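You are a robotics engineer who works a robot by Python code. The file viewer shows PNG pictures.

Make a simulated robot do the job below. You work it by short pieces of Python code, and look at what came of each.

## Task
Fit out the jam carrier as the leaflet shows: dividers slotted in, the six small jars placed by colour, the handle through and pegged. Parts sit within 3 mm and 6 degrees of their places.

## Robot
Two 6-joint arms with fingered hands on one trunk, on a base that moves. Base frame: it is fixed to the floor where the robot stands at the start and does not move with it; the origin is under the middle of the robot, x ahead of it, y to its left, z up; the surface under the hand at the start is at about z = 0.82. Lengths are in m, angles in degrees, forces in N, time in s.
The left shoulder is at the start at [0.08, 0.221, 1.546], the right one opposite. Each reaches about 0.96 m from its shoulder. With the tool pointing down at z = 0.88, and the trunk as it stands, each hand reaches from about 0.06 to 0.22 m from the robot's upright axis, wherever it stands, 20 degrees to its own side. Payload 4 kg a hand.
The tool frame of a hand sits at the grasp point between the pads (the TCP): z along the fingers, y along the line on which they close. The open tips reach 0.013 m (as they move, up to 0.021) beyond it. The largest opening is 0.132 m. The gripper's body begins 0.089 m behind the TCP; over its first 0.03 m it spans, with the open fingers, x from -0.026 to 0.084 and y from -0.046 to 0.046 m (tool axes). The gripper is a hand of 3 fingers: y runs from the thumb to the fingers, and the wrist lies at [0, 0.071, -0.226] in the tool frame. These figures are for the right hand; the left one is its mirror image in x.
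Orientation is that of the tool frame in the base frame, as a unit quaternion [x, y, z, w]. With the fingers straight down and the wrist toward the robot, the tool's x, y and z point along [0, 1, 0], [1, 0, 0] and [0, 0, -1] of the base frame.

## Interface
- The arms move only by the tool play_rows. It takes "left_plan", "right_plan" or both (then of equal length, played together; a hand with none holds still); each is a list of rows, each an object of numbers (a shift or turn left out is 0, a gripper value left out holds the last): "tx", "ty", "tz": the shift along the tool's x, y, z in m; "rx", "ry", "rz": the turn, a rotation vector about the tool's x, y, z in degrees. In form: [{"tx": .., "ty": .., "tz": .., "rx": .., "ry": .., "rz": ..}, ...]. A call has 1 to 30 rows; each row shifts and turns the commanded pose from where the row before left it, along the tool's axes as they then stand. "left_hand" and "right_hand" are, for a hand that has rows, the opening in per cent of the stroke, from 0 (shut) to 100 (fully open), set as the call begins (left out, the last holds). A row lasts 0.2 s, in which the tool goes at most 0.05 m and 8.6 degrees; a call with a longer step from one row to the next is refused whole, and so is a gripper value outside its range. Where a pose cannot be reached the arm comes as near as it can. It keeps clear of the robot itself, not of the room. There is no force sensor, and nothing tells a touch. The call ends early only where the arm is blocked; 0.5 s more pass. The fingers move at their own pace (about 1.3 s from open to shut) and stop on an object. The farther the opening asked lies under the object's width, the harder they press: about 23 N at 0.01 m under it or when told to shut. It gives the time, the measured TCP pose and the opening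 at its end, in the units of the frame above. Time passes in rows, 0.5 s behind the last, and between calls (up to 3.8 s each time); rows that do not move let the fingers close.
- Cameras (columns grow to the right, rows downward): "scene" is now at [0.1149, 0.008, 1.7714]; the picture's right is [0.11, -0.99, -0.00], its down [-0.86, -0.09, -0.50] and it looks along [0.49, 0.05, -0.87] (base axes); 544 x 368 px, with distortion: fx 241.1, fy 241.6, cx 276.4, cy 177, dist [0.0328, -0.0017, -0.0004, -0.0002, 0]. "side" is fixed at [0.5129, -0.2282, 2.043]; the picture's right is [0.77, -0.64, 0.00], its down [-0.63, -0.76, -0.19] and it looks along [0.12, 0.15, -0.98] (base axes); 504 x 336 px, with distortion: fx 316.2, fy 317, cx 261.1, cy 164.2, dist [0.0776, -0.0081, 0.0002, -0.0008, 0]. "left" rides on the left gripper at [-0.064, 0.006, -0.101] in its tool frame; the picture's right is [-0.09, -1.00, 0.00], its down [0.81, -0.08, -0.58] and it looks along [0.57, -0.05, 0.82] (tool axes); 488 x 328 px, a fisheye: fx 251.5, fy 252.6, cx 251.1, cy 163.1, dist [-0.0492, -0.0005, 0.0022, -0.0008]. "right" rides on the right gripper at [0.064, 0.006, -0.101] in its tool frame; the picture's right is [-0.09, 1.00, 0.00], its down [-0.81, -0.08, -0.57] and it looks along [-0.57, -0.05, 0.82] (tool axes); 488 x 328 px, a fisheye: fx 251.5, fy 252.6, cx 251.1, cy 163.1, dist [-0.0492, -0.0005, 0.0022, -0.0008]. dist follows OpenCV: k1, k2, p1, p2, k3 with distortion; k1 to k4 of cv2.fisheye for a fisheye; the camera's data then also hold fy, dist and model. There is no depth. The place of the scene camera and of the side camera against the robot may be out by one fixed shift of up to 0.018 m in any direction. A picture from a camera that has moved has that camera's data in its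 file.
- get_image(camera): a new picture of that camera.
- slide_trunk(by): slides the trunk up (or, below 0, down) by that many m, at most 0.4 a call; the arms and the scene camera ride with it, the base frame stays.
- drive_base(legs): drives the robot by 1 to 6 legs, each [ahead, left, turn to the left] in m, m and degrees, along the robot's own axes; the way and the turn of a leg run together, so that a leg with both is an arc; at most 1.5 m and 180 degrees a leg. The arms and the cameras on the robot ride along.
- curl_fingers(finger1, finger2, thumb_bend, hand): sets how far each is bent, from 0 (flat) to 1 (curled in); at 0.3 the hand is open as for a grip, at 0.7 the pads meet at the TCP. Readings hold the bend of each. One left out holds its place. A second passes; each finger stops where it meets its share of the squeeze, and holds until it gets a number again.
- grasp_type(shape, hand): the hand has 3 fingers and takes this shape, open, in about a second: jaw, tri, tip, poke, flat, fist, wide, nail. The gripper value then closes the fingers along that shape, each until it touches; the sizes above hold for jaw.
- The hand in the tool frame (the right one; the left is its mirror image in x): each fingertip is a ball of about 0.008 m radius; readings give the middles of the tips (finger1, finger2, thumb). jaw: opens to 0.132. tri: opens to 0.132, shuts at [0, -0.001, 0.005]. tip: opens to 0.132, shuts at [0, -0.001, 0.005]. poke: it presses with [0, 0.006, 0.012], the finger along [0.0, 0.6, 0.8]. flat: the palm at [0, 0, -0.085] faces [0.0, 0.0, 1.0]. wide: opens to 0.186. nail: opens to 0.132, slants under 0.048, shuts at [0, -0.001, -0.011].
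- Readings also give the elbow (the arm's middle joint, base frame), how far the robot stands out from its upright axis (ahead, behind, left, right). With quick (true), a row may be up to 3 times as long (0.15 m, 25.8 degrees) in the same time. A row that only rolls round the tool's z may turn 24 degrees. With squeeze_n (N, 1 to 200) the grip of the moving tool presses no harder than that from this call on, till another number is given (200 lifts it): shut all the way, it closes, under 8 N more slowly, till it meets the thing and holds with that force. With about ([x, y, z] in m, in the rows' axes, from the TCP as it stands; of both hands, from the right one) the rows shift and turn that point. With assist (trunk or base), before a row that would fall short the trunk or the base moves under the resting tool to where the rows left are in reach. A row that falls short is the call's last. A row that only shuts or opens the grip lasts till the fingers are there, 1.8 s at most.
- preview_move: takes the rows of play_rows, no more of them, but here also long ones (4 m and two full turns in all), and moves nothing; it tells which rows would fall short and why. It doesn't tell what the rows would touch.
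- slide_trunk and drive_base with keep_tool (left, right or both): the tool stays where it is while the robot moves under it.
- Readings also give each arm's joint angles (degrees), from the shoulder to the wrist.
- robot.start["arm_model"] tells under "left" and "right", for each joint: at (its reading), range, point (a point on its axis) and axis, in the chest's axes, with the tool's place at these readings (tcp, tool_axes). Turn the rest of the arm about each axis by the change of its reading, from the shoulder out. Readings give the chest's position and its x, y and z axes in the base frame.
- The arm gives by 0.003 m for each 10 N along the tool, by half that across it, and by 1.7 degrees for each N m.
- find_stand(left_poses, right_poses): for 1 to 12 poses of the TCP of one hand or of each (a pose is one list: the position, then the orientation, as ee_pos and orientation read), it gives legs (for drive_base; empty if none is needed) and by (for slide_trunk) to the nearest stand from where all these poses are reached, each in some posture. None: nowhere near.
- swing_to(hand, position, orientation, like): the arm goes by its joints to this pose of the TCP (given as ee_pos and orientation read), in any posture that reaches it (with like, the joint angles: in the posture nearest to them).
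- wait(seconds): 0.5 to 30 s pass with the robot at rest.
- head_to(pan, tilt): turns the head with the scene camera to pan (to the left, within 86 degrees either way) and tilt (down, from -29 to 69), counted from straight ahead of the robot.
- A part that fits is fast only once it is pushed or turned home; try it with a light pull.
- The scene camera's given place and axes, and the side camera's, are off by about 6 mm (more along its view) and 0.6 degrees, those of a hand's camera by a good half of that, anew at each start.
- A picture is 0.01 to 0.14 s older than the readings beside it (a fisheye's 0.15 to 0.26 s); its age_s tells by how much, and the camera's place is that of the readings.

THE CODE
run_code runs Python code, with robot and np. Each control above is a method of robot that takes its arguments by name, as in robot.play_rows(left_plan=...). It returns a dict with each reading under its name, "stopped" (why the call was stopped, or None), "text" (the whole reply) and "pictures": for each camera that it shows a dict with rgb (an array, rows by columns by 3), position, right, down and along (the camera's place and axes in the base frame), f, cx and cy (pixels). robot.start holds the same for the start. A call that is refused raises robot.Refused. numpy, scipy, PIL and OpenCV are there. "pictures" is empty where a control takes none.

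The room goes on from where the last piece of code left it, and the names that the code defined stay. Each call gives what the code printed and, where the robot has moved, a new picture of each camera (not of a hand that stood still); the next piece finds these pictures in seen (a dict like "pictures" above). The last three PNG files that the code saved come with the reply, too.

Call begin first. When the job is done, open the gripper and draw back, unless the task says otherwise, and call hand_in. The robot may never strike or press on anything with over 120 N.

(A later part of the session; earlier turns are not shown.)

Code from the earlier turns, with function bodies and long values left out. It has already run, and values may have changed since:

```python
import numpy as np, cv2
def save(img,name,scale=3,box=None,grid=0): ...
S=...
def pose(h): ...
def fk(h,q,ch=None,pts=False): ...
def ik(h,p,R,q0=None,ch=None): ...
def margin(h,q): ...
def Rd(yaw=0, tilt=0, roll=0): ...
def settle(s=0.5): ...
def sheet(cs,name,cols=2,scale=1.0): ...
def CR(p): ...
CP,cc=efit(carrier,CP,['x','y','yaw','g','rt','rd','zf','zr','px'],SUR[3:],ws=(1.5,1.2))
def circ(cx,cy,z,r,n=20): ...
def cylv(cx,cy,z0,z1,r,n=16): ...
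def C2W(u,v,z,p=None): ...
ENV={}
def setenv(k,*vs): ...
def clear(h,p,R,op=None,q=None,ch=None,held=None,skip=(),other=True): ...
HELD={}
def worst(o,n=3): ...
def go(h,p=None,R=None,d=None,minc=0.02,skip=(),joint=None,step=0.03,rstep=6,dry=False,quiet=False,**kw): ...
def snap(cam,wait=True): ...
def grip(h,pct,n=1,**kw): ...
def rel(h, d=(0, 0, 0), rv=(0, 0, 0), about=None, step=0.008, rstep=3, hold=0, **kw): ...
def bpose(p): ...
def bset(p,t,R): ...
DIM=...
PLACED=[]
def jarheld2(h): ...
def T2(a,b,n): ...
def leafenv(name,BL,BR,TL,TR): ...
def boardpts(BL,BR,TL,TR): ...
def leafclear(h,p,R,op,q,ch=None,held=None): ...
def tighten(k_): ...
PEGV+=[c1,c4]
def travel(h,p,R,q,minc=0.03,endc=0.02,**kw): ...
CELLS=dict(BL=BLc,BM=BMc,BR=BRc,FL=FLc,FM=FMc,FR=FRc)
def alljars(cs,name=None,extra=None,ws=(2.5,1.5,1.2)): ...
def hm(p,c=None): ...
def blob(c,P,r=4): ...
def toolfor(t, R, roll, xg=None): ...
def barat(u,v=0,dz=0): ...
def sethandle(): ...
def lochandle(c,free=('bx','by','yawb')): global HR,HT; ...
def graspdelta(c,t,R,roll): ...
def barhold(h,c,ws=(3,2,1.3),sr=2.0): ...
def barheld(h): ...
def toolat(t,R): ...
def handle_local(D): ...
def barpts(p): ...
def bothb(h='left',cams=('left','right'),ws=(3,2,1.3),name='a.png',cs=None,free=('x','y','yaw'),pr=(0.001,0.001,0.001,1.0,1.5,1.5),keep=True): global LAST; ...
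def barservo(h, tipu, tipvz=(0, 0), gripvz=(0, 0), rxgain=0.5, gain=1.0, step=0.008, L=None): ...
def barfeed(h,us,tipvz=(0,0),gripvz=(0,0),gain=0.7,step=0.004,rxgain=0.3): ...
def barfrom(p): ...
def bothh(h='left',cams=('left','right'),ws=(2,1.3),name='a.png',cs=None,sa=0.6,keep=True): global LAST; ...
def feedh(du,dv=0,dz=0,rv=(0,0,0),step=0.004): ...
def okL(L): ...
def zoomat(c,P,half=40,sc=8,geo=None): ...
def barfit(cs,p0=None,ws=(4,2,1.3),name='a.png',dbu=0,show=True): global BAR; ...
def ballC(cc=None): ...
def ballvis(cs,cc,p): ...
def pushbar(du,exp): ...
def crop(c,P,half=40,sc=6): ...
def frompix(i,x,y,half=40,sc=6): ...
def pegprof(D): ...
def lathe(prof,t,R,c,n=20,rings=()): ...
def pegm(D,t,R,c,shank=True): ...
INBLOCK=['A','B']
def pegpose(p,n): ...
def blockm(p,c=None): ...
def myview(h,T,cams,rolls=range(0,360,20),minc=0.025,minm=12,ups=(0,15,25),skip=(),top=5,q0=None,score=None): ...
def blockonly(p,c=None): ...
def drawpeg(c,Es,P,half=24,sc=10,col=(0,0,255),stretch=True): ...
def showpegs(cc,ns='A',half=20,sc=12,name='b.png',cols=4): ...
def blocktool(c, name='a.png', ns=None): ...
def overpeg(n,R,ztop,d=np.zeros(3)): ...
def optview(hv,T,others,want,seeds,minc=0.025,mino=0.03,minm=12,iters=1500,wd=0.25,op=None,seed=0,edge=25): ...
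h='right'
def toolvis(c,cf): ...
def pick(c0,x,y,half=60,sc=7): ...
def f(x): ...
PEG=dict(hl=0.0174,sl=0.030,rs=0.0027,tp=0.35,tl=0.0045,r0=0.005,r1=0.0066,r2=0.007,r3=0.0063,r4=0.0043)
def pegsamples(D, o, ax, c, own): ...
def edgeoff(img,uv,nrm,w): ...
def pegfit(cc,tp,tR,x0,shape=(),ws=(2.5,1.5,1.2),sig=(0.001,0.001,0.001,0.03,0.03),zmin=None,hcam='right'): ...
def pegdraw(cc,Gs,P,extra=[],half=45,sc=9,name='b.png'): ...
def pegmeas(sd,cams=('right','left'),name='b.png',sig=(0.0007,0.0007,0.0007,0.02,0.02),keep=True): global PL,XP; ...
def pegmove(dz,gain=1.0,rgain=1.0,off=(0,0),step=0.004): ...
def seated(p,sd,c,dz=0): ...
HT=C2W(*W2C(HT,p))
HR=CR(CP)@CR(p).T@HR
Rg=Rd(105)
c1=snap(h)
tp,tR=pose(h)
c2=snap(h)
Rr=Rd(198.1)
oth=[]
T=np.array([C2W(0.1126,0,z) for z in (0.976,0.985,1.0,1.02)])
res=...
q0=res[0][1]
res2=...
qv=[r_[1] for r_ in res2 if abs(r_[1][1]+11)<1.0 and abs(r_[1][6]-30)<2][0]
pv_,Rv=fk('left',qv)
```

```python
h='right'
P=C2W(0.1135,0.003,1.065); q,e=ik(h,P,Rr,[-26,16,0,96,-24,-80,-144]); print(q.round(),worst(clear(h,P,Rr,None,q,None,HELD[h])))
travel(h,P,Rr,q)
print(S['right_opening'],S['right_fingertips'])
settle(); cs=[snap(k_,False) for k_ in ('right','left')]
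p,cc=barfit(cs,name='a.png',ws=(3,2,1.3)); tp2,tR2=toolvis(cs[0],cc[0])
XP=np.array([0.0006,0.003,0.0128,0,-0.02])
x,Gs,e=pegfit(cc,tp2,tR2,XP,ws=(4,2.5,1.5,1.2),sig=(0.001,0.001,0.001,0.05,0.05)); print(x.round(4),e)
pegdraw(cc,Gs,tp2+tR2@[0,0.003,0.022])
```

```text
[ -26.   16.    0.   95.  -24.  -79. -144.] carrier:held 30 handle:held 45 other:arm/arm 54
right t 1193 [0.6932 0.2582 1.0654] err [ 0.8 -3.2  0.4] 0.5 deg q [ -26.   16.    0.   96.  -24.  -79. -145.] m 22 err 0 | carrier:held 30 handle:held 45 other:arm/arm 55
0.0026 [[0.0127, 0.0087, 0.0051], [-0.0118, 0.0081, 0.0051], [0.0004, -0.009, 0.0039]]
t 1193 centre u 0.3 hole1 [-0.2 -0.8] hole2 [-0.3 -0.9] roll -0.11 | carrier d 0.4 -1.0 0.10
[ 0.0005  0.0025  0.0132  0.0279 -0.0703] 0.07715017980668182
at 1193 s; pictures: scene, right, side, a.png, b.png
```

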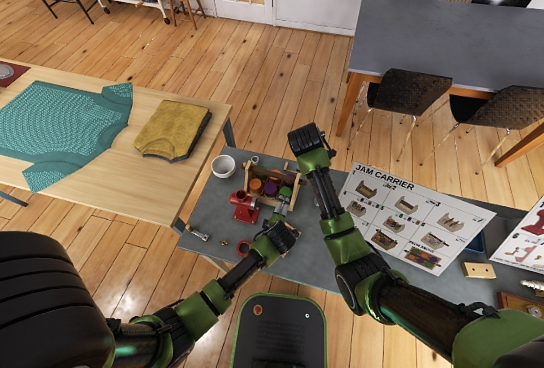

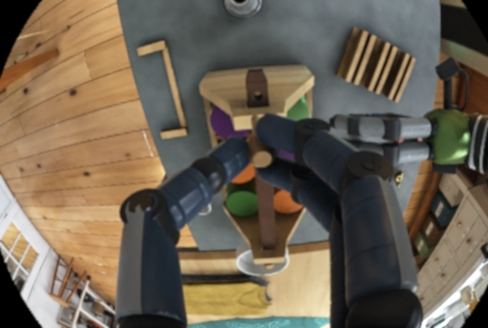

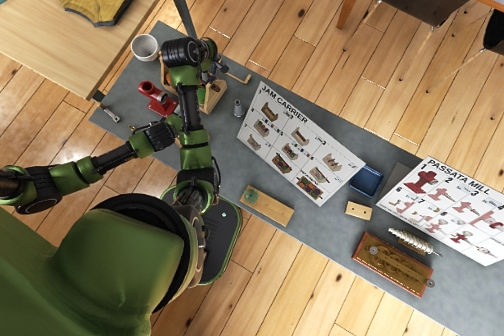

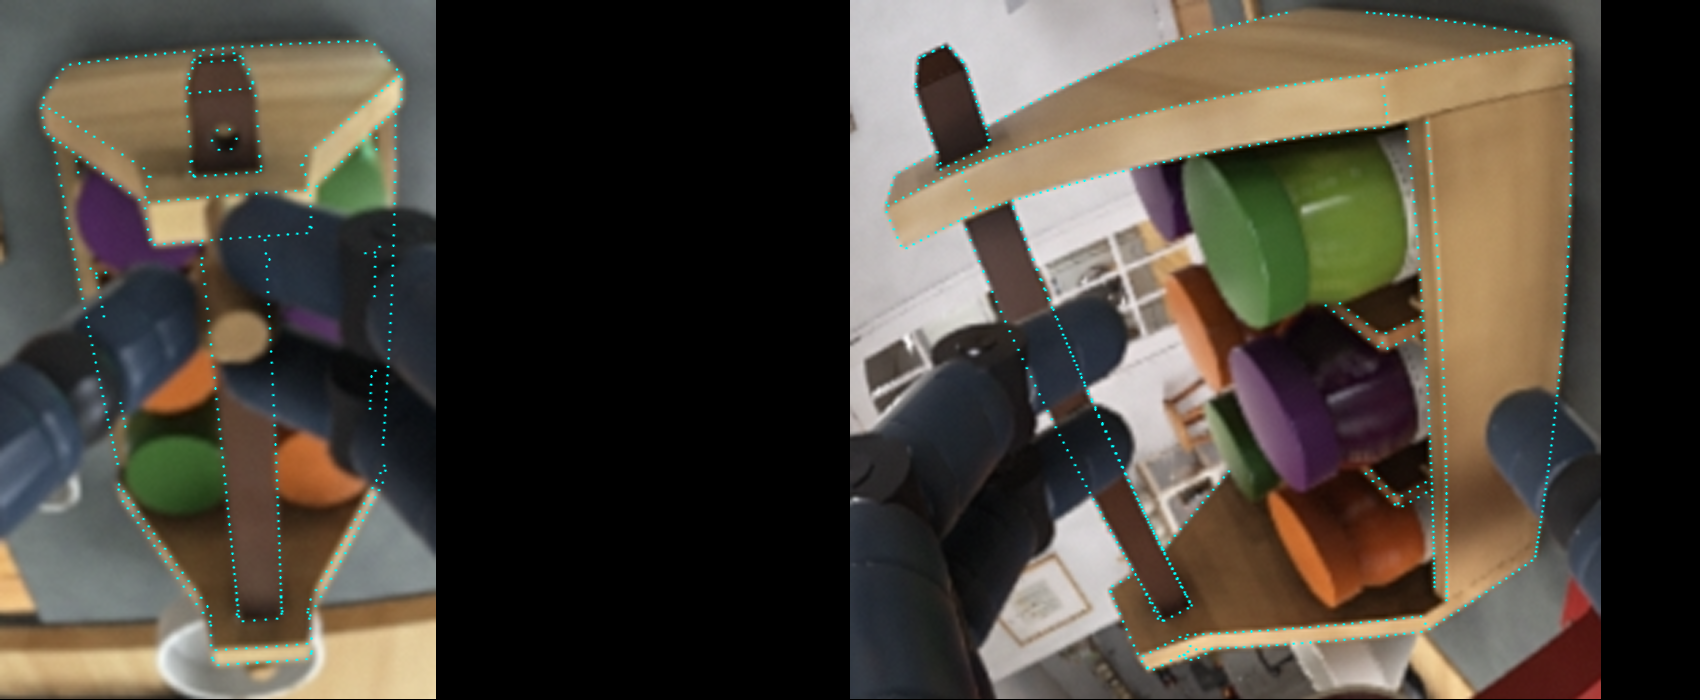

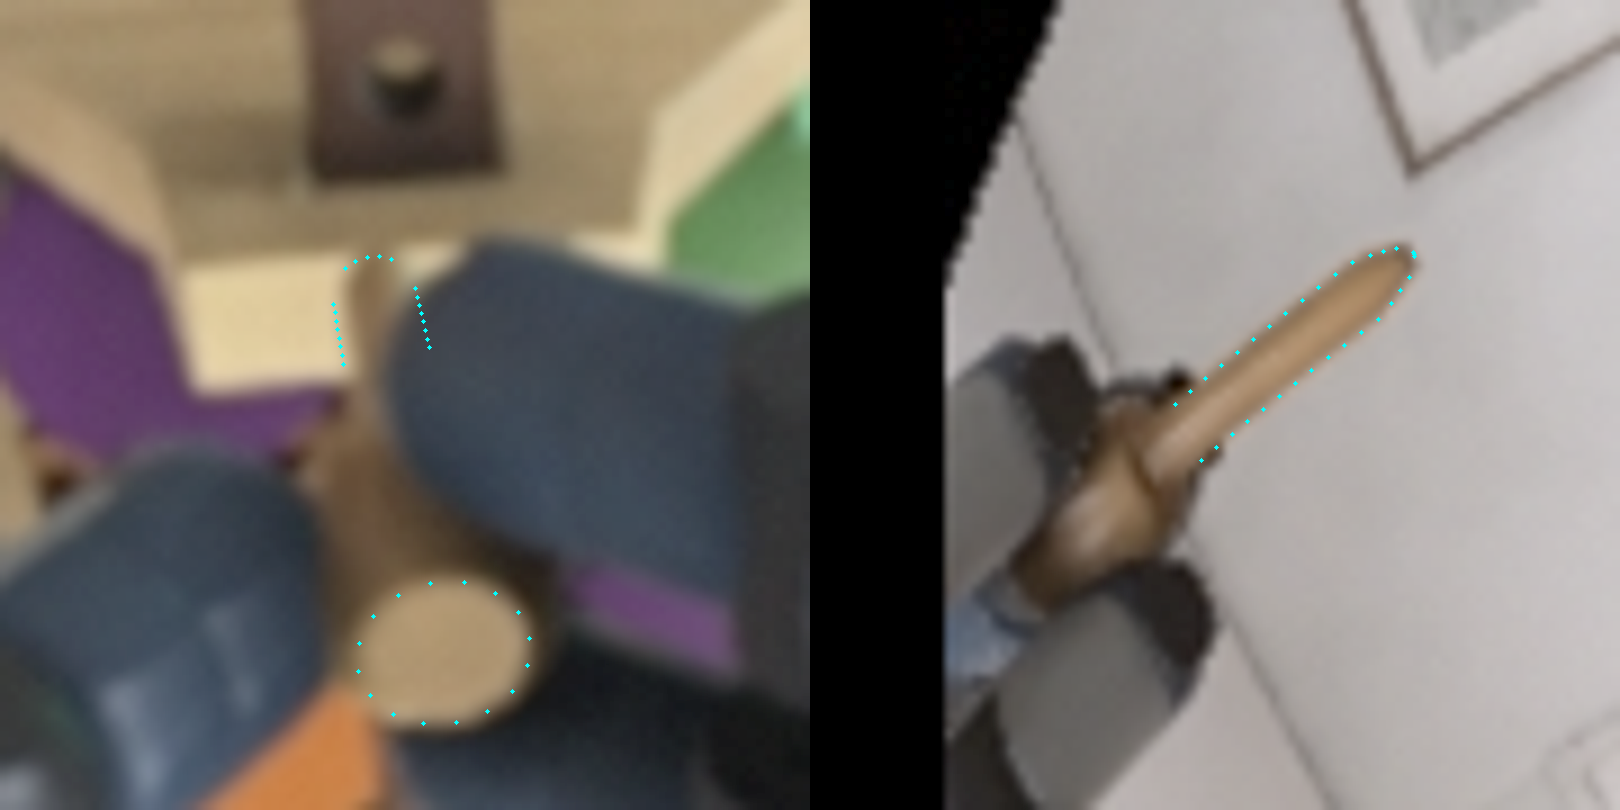

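```python
cc2=[dict(cc[0],rgb=c2['rgb']),cc[1]]
x2,Gs,e=pegfit(cc2,tp2,tR2,x,ws=(2.5,1.5,1.2),sig=(0.001,0.001,0.001,0.05,0.05)); print(x2.round(4),e)
pegdraw(cc2,Gs,tp2+tR2@[0,0.003,0.022],name='c.png')
XP=(x+x2)/2
L=pegmeas(1,name=None,sig=(0.0004,0.0004,0.0005,0.01,0.01))
pegmove(16,step=0.008)
L=pegmeas(1,sig=(0.0004,0.0004,0.0005,0.01,0.01))
```

```text
[ 0.0006  0.0031  0.0139  0.0293 -0.0245] 0.138954992137664
t 1194 centre u 0.4 hole1 [-0.2 -0.8] hole2 [-0.3 -0.9] roll -0.10 | carrier d 0.3 -0.9 0.08
  tip-hole [ 4.8  2.1 49.5] axis at hole [6.7 4.8] lean(top) u,v deg [-2.2 -3.1] | in hand d [-0.   0.  -0.2] [ 0.3 -0.2] | balls over panel top [63.9 63.8 65.1] open 0.0026
  -> move [ -4.8  -2.1 -33.5] rot [-3.1  2.2  0. ]
t 1196 centre u 0.4 hole1 [-0.1 -0.8] hole2 [-0.3 -0.9] roll -0.06 | carrier d 0.4 -0.9 0.12
  tip-hole [-0.1  1.4 16.4] axis at hole [-0.2  1.4] lean(top) u,v deg [ 0.4 -0. ] | in hand d [-0.2  0.   0.1] [-0.3 -0.1] | balls over panel top [30.8 31.7 31.6] open 0.0026
at 1196 s; pictures: scene, right, side, c.png, b.png
```

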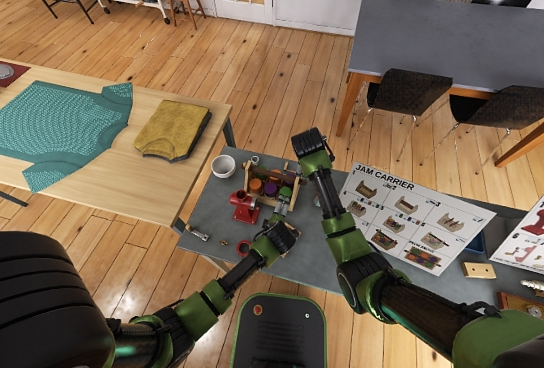

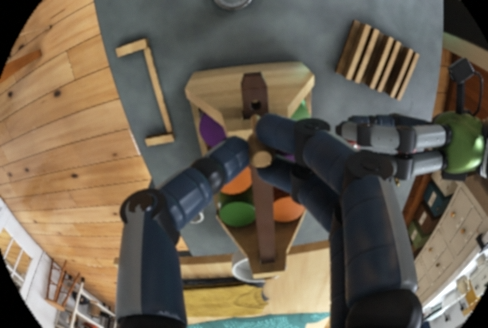

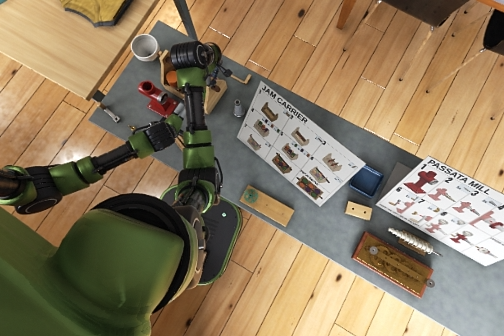

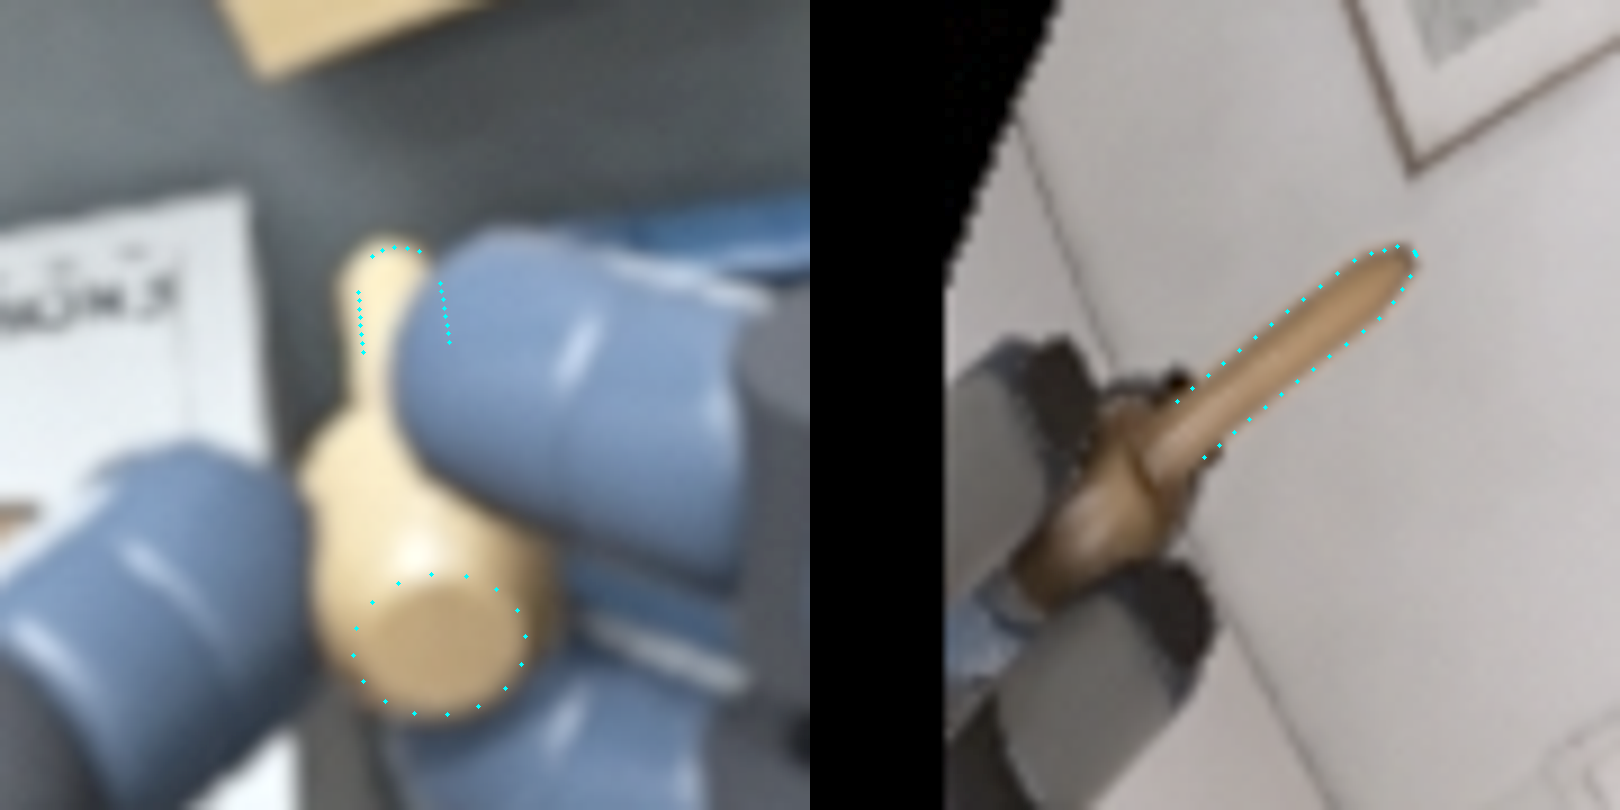

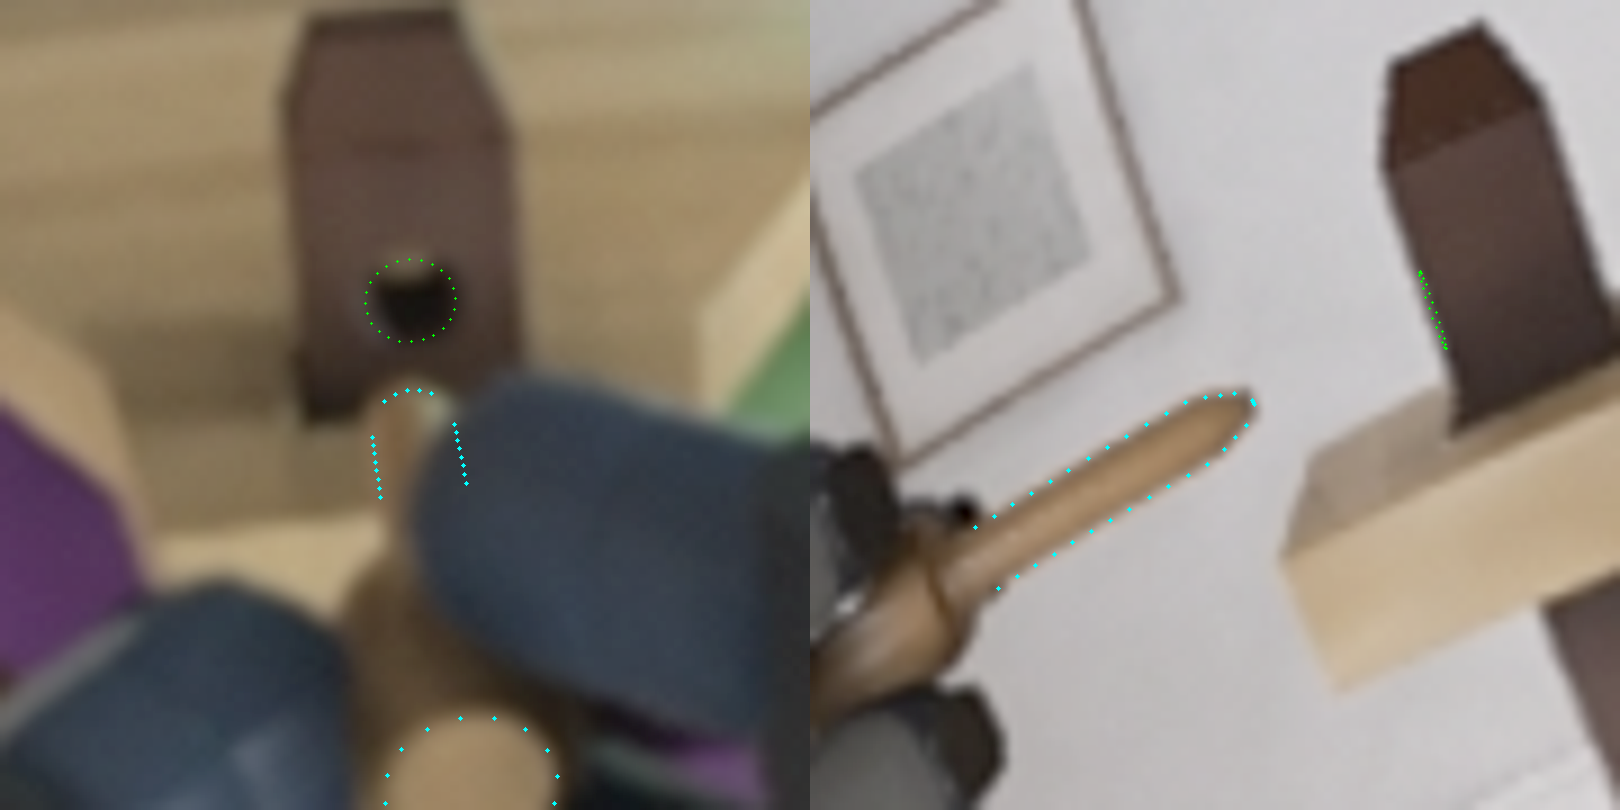

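```python
SG=(0.0004,0.0004,0.0005,0.01,0.01)
pegmove(2,off=(0,-0.2),rgain=0.5)
L=pegmeas(1,sig=SG)
```

```text
-> move [  0.1  -1.6 -14.4] rot [-0.  -0.2  0. ]
t 1197 centre u 0.3 hole1 [-0.1 -0.8] hole2 [-0.3 -0.9] roll -0.11 | carrier d -0.1 -0.9 0.09
  tip-hole [ 0.1 -1.   2.3] axis at hole [ 0.1 -1. ] lean(top) u,v deg [ 0.5 -0.1] | in hand d [ 0.1 -0.  -0.2] [-0.1 -0.1] | balls over panel top [16.5 17.4 17.3] open 0.0026
at 1197 s; pictures: scene, right, side, b.png
```

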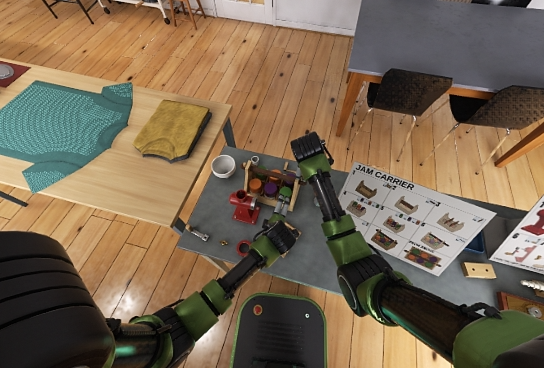

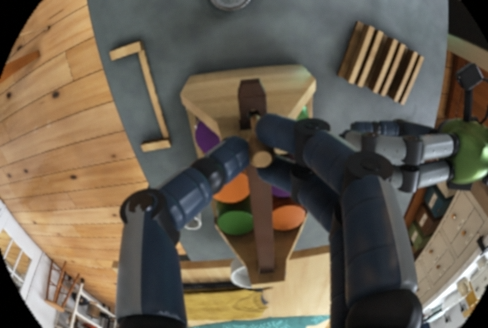

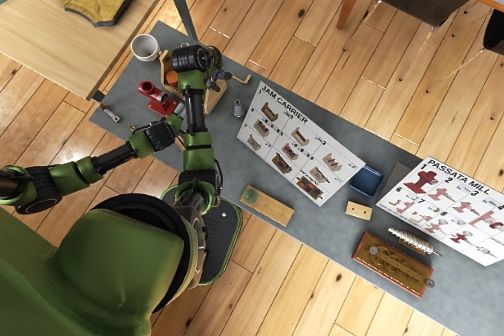

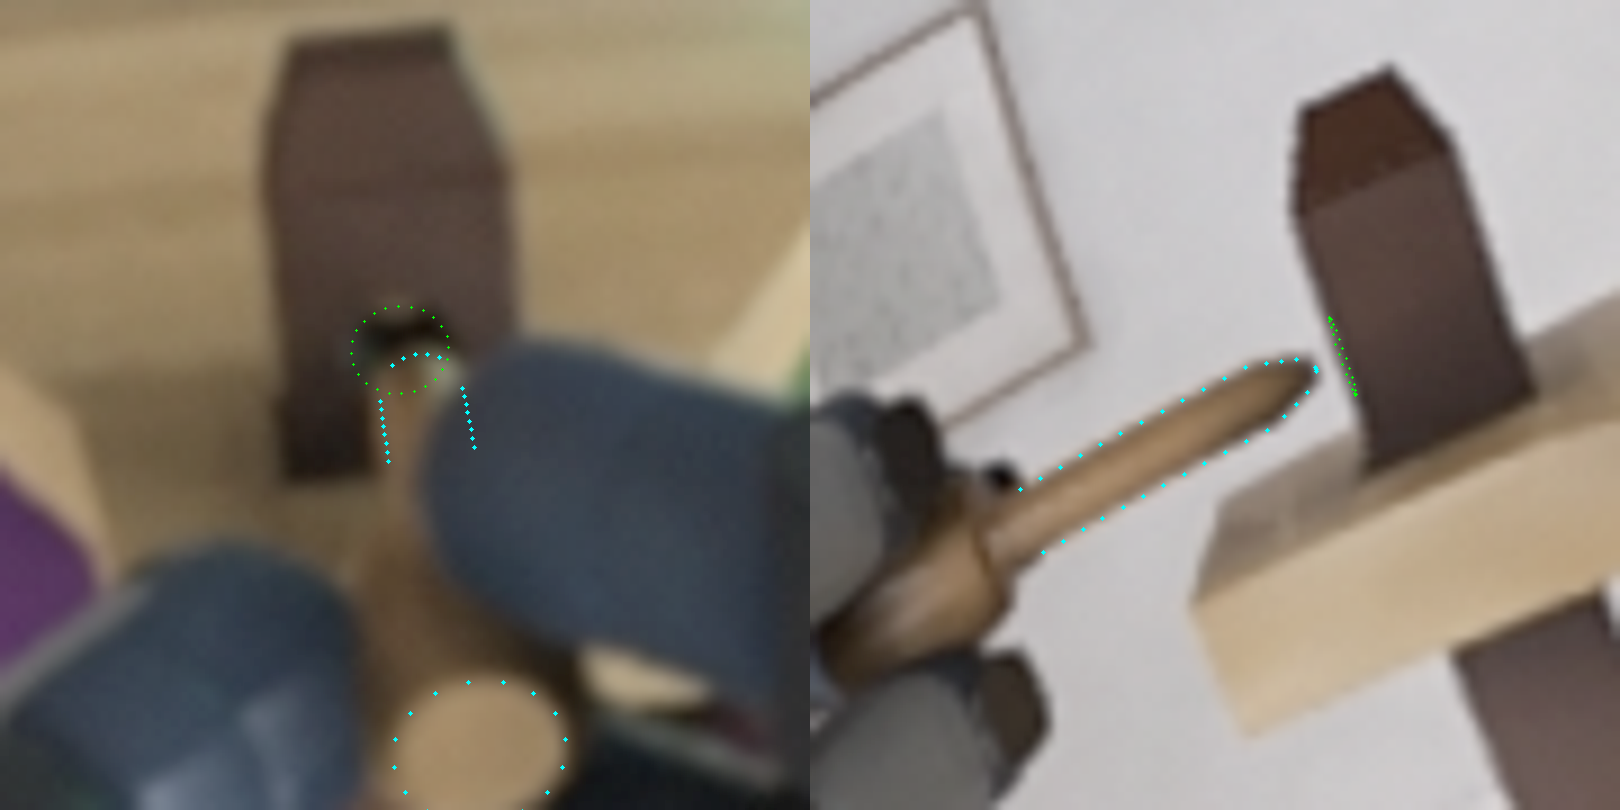

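```python
pegmove(-7,off=(0.1,-0.5),rgain=0,step=0.002)
L=pegmeas(1,sig=SG)
```

```text
-> move [-0.   0.5 -9.3] rot [0. 0. 0.]
t 1199 centre u 0.4 hole1 [-0.  -0.8] hole2 [-0.3 -0.9] roll -0.04 | carrier d 0.5 -0.9 0.10
  tip-hole [ 0.9  0.7 -6.5] axis at hole [1.  0.7] lean(top) u,v deg [ 0.5 -0.1] | in hand d [-0.1 -0.1  0. ] [-0.  -0.1] | balls over panel top [7.7 8.6 8.5] open 0.0026
at 1199 s; pictures: scene, right, side, b.png
```

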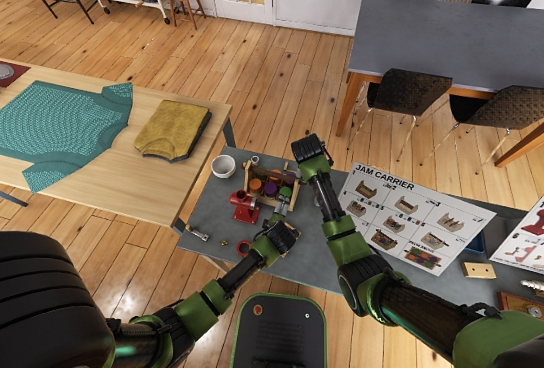

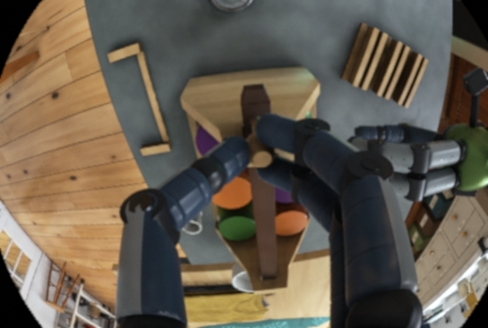

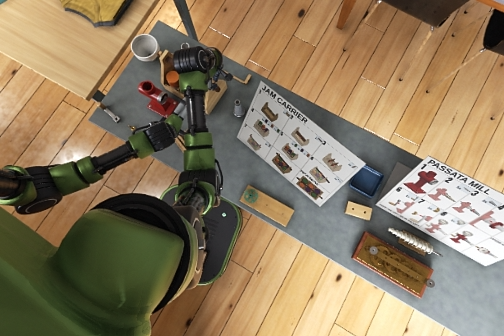

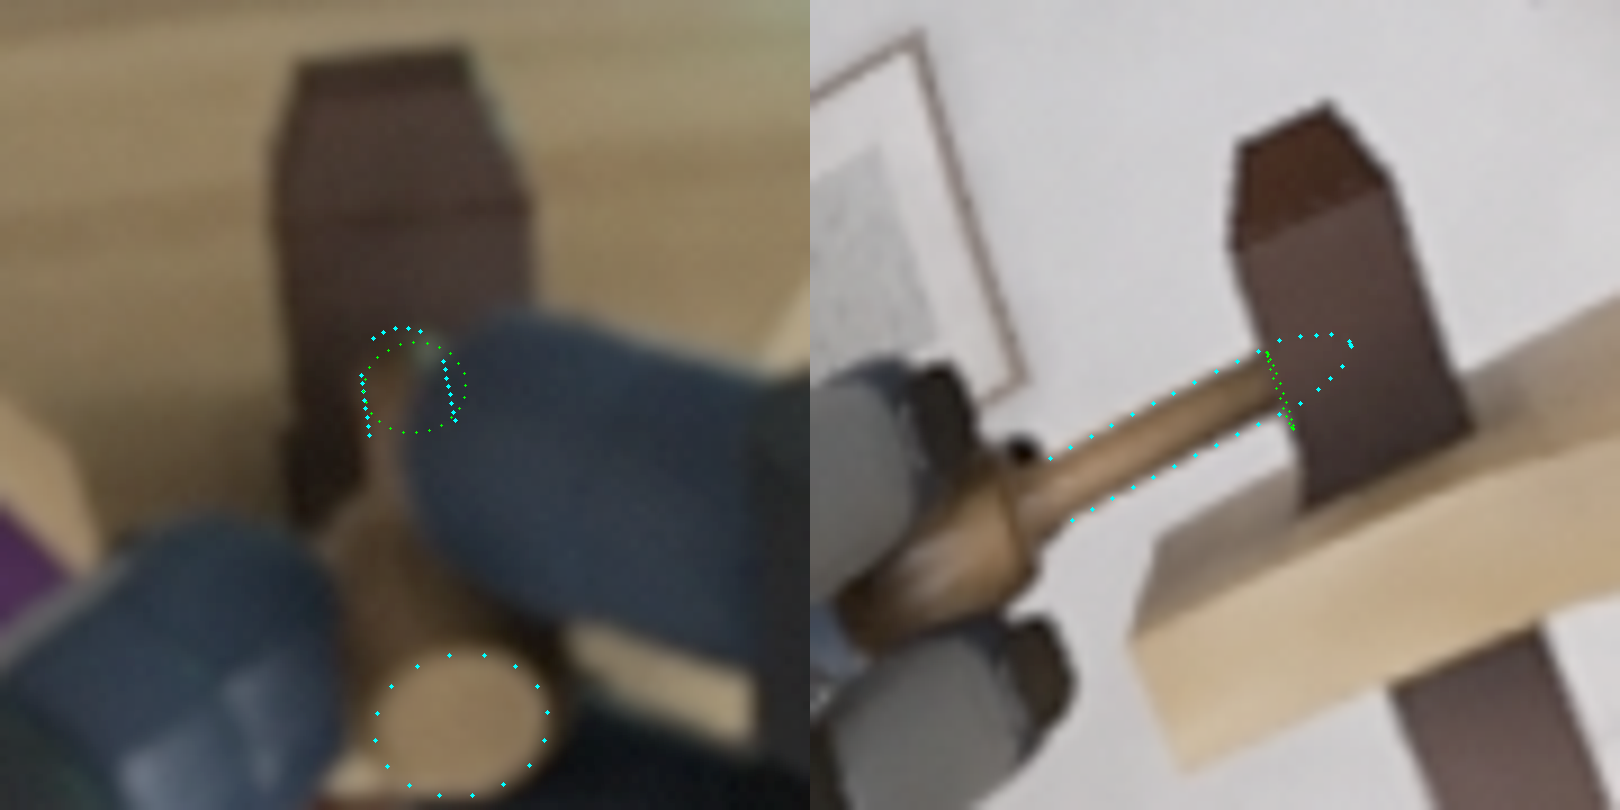

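```python
rel(h,CR(CP)@np.array([-0.0007,-0.0004,-0.006]),step=0.002)
L=pegmeas(1,sig=SG)
```

```text
t 1201 centre u 0.4 hole1 [ 0.  -0.8] hole2 [-0.3 -0.9] roll 0.08 | carrier d 0.6 -0.8 0.11
  tip-hole [ -0.3   0.2 -12.6] axis at hole [-0.2  0.2] lean(top) u,v deg [ 0.6 -0.2] | in hand d [ 0.2 -0.  -0.3] [-0.1 -0.1] | balls over panel top [1.4 2.3 2.1] open 0.0026
at 1201 s; pictures: scene, right, side, b.png
```

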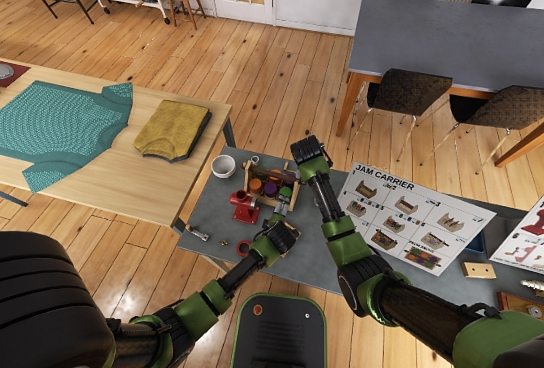

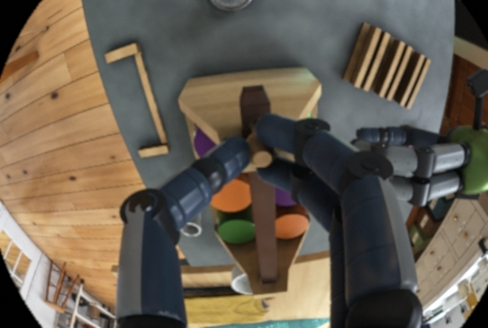

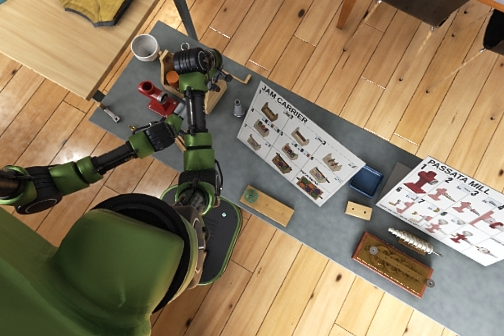

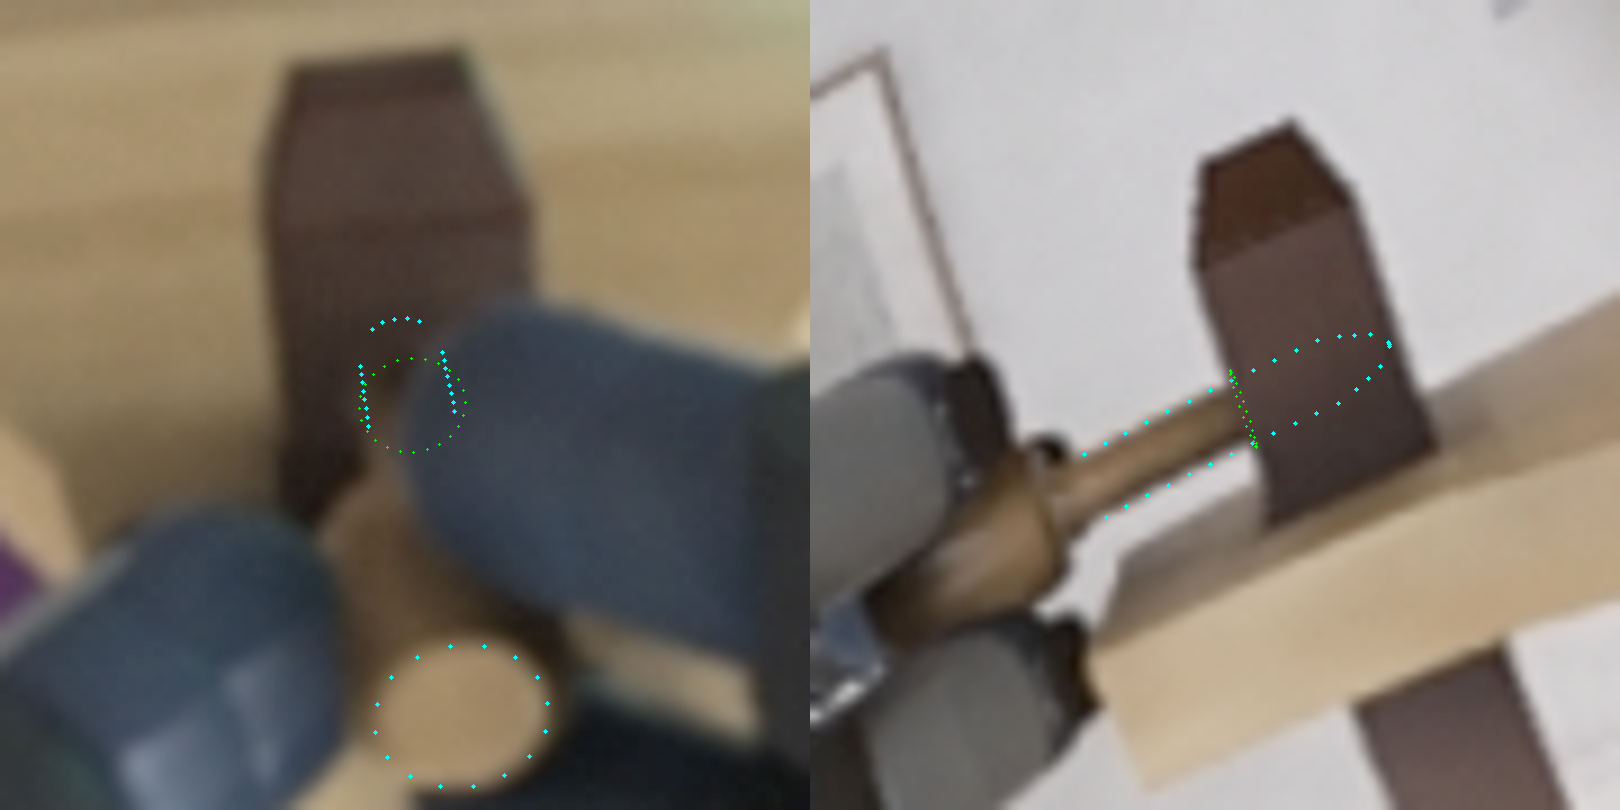

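```python
grip(h,14,5); HELD.pop('right',None)
rel(h,np.array([0,0,0.018]),step=0.004)
settle(); cs=[snap(k_,False) for k_ in ('right','left')]
p,cc=barfit(cs,name=None,ws=(2.5,1.5,1.2))
def seated(p,sd,c,dz=0):
    t,R=bpose(p); o=t+R@[sd*0.1126,0,dz]; return pegm(PEG,o,R,c,shank=True)[0]+circ(*(o+[0,0,PEG['hl']]),PEG['r4'],12)
sheet([drawpeg(c,seated(p,1,c),C2W(0.1126,0,0.97),half=45,sc=9,stretch=True,col=(0,255,255)) for c in cc],'c.png',2)
```

```text
t 1205 centre u 0.4 hole1 [-0.2 -0.8] hole2 [-0.3 -0.9] roll -0.12 | carrier d 0.3 -0.5 0.15
at 1205 s; pictures: scene, right, side, c.png
```

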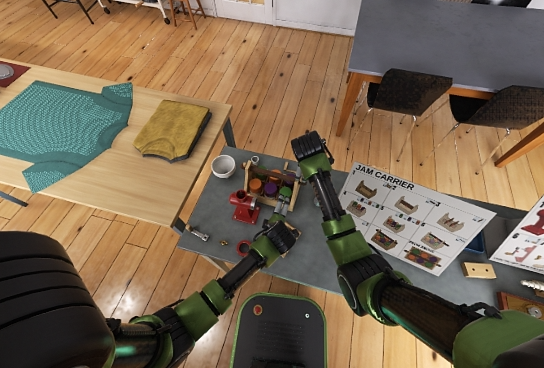

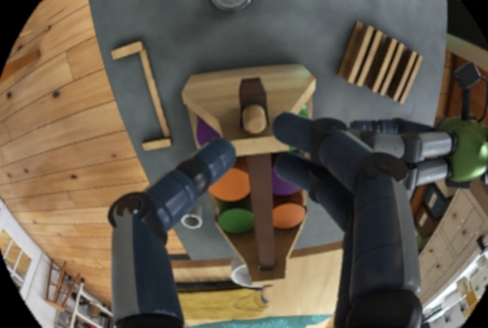

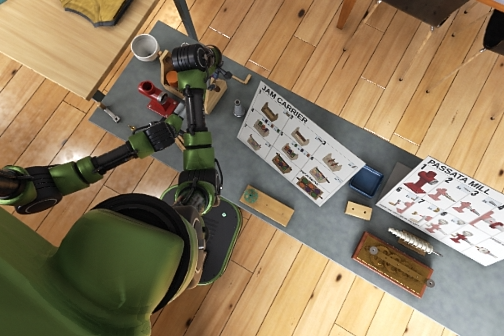

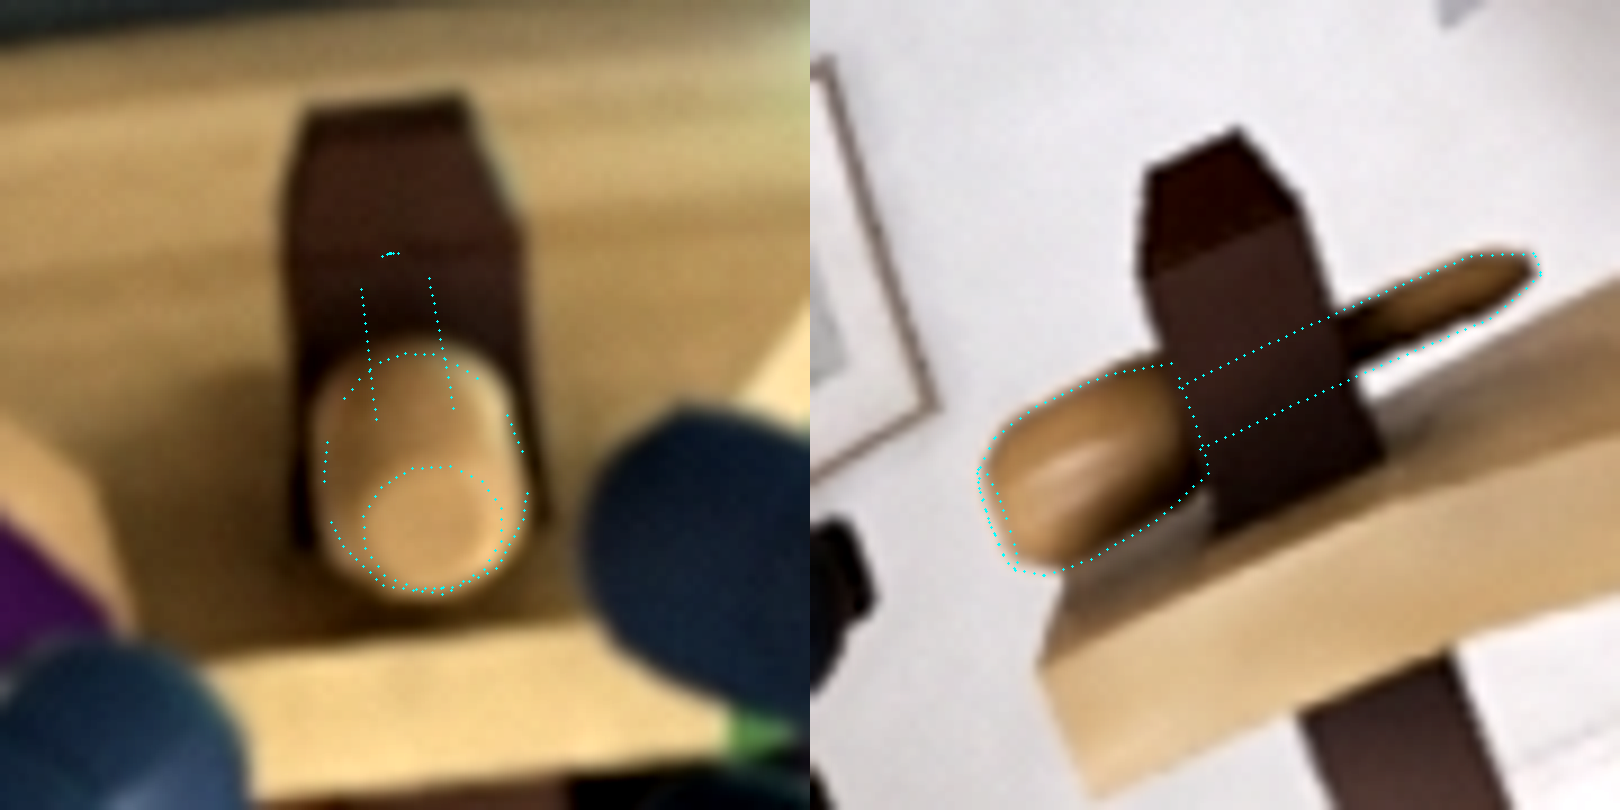

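```python
setenv('pegR',cylv(*C2W(0.113,0,0)[:2],0.94,0.991,0.0075))
tp,tR=pose(h); go(h,tp+[0,0,0.06],tR,minc=0.005)
grip(h,100,7,squeeze_n=200)
FV=[snap('left')]
for P in [C2W(0.03,0.0,1.10),C2W(-0.06,0.0,1.11)]:
    go(h,P,Rr,minc=0.025); FV.append(snap(h))
hx=lambda p:([],hm(bset(dict(p),HT,HR))[1])
pj,ccj=alljars(FV[1:]+FV[:1],'a.png',extra=hx)
pb,cb=barfit(FV[1:]+FV[:1],name=None)
```

```text
right t 1206 [0.6921 0.2589 1.0801] err [-0.6 -2.1 -0.3] 0.2 deg q [ -24.   17.    0.   97.  -19.  -83. -146.] m 26 err 0 | pegR:ttip 16 carrier:ttip 19 handle:ttip 35
right t 1210 [0.6622 0.3413 1.0997] err [-1.5  1.4 -0.3] 0.5 deg q [ -33.   25.    0.   88.  -27.  -83. -139.] m 25 err 0 | other:arm/arm 41 pegR:ttip 73 carrier:ttip 76
right t 1212 [0.6361 0.4257 1.1112] err [0.3 0.3 1.2] 0.5 deg q [ -39.   37.    0.   71.  -30.  -81. -131.] m 32 err 0 | other:arm/arm 41 pegR:ftip 96 carrier:ftip 98
carrier 0.6545 0.3683 18.14 lid z 0.9138 {'BL': (-0.1, 0.7), 'BM': (0.2, 0.3), 'BR': (2.1, -0.1), 'FL': (-0.6, -0.9), 'FM': (0.1, 0.4), 'FR': (-0.8, -1.7)}
t 1212 centre u 0.6 hole1 [-0.3 -0.8] hole2 [-0.9 -0.9] roll -0.33 | carrier d 0.0 -0.1 0.09
at 1212 s; pictures: scene, right, side, a.png
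```

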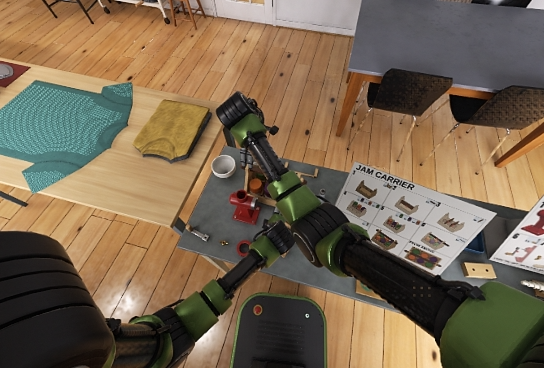

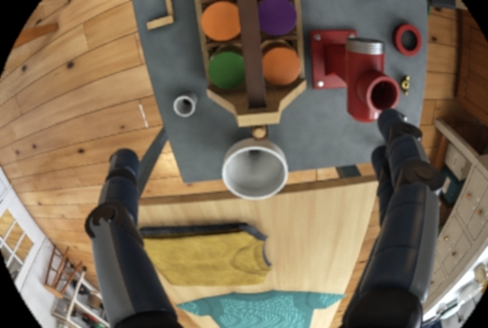

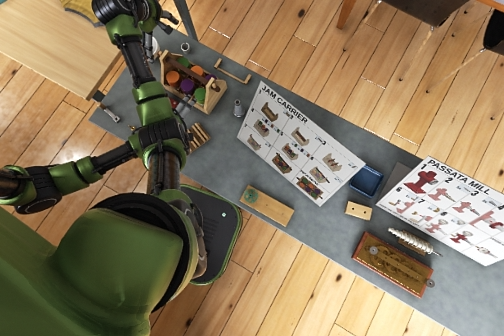

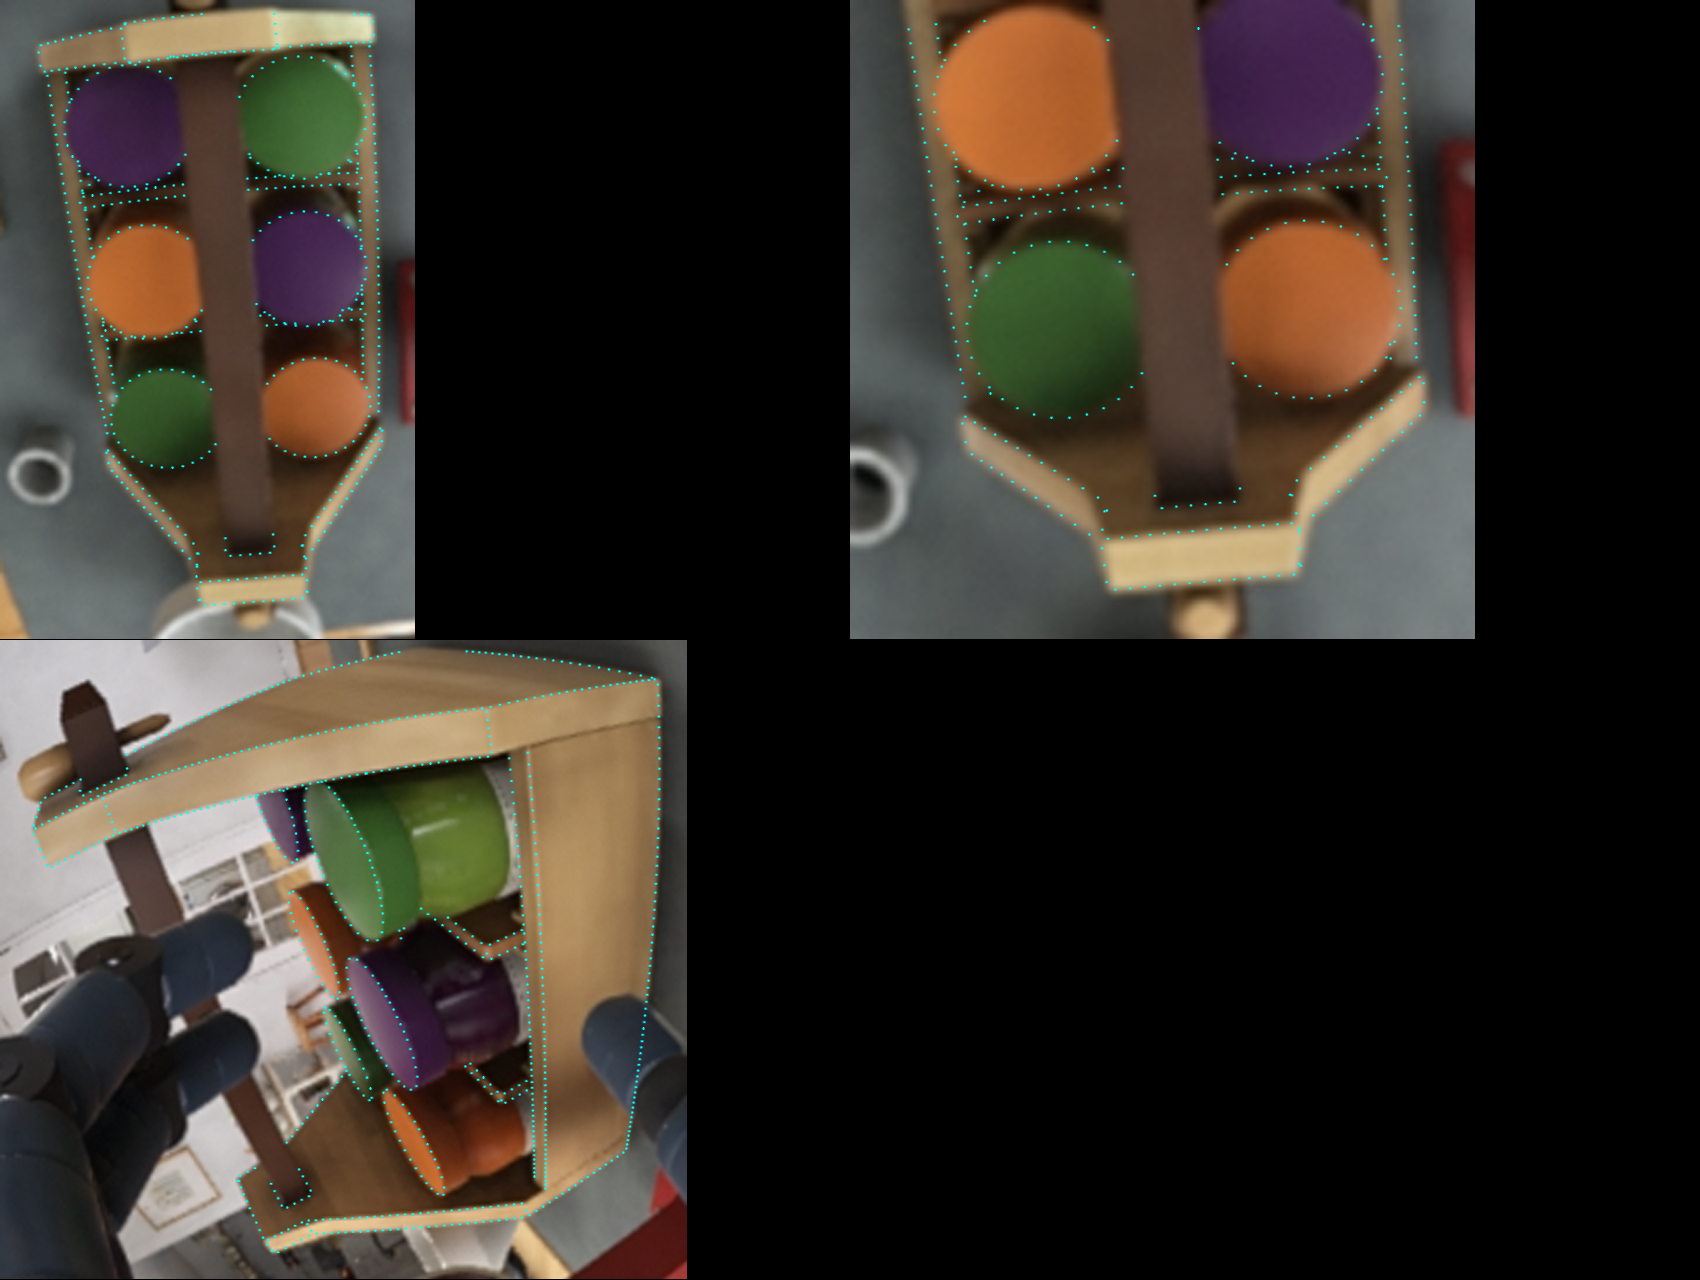

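```python
print({k:np.round(v,4).tolist() for k,v in CELLS.items()}); print({k:round(float(v),4) for k,v in CP.items()}); print({k:{a:round(float(b),4) for a,b in v.items()} for k,v in DIM.items()})
print([(k,np.round(t,4).tolist()) for k,t,R in PLACED])
sheet([save(PEGV[9],None,5,(40,0,240,110))],'b.png',1)
```

```text
{'BL': [-0.063, 0.0315], 'BM': [0.0, 0.0315], 'BR': [0.063, 0.0315], 'FL': [-0.063, -0.0315], 'FM': [0.0, -0.0315], 'FR': [0.063, -0.0315]}
{'x': 0.6544, 'y': 0.3684, 'yaw': 18.0501, 'L': 0.0916, 'W': 0.0604, 'te': 0.012, 'tw': 0.0079, 'zt': 0.8254, 'zw': 0.8737, 'zs': 0.884, 'zn': 0.9678, 'wn': 0.0207, 'ztop': 0.9884, 'hw': 0.0096, 'h0': 0.9591, 'h1': 0.9742, 'g': 0.0038, 'rt': 0.003, 'rd': 0.005, 'zf': 0.832, 'zr': 0.8747, 'px': 0.0315}
{'long': {'l': 0.0911, 't': 0.0025, 'h': 0.054, 'nw': 0.0033, 'nd': 0.027, 'px': 0.0315}, 'cross': {'l': 0.0595, 't': 0.0025, 'h': 0.054, 'nw': 0.0033, 'nd': 0.027}, 'handle': {'l': 0.1334, 'w': 0.009, 't': 0.0138, 'ch': 0.0072, 'hx': 0.1126, 'hr': 0.0034, 'cw': 0.003}}
[('long', [0.0, 0.0, 0.8866]), ('cross', [0.0315, 0.0, 0.8866]), ('cross', [-0.0315, 0.0, 0.8866])]
at 1212 s; pictures: b.png
```

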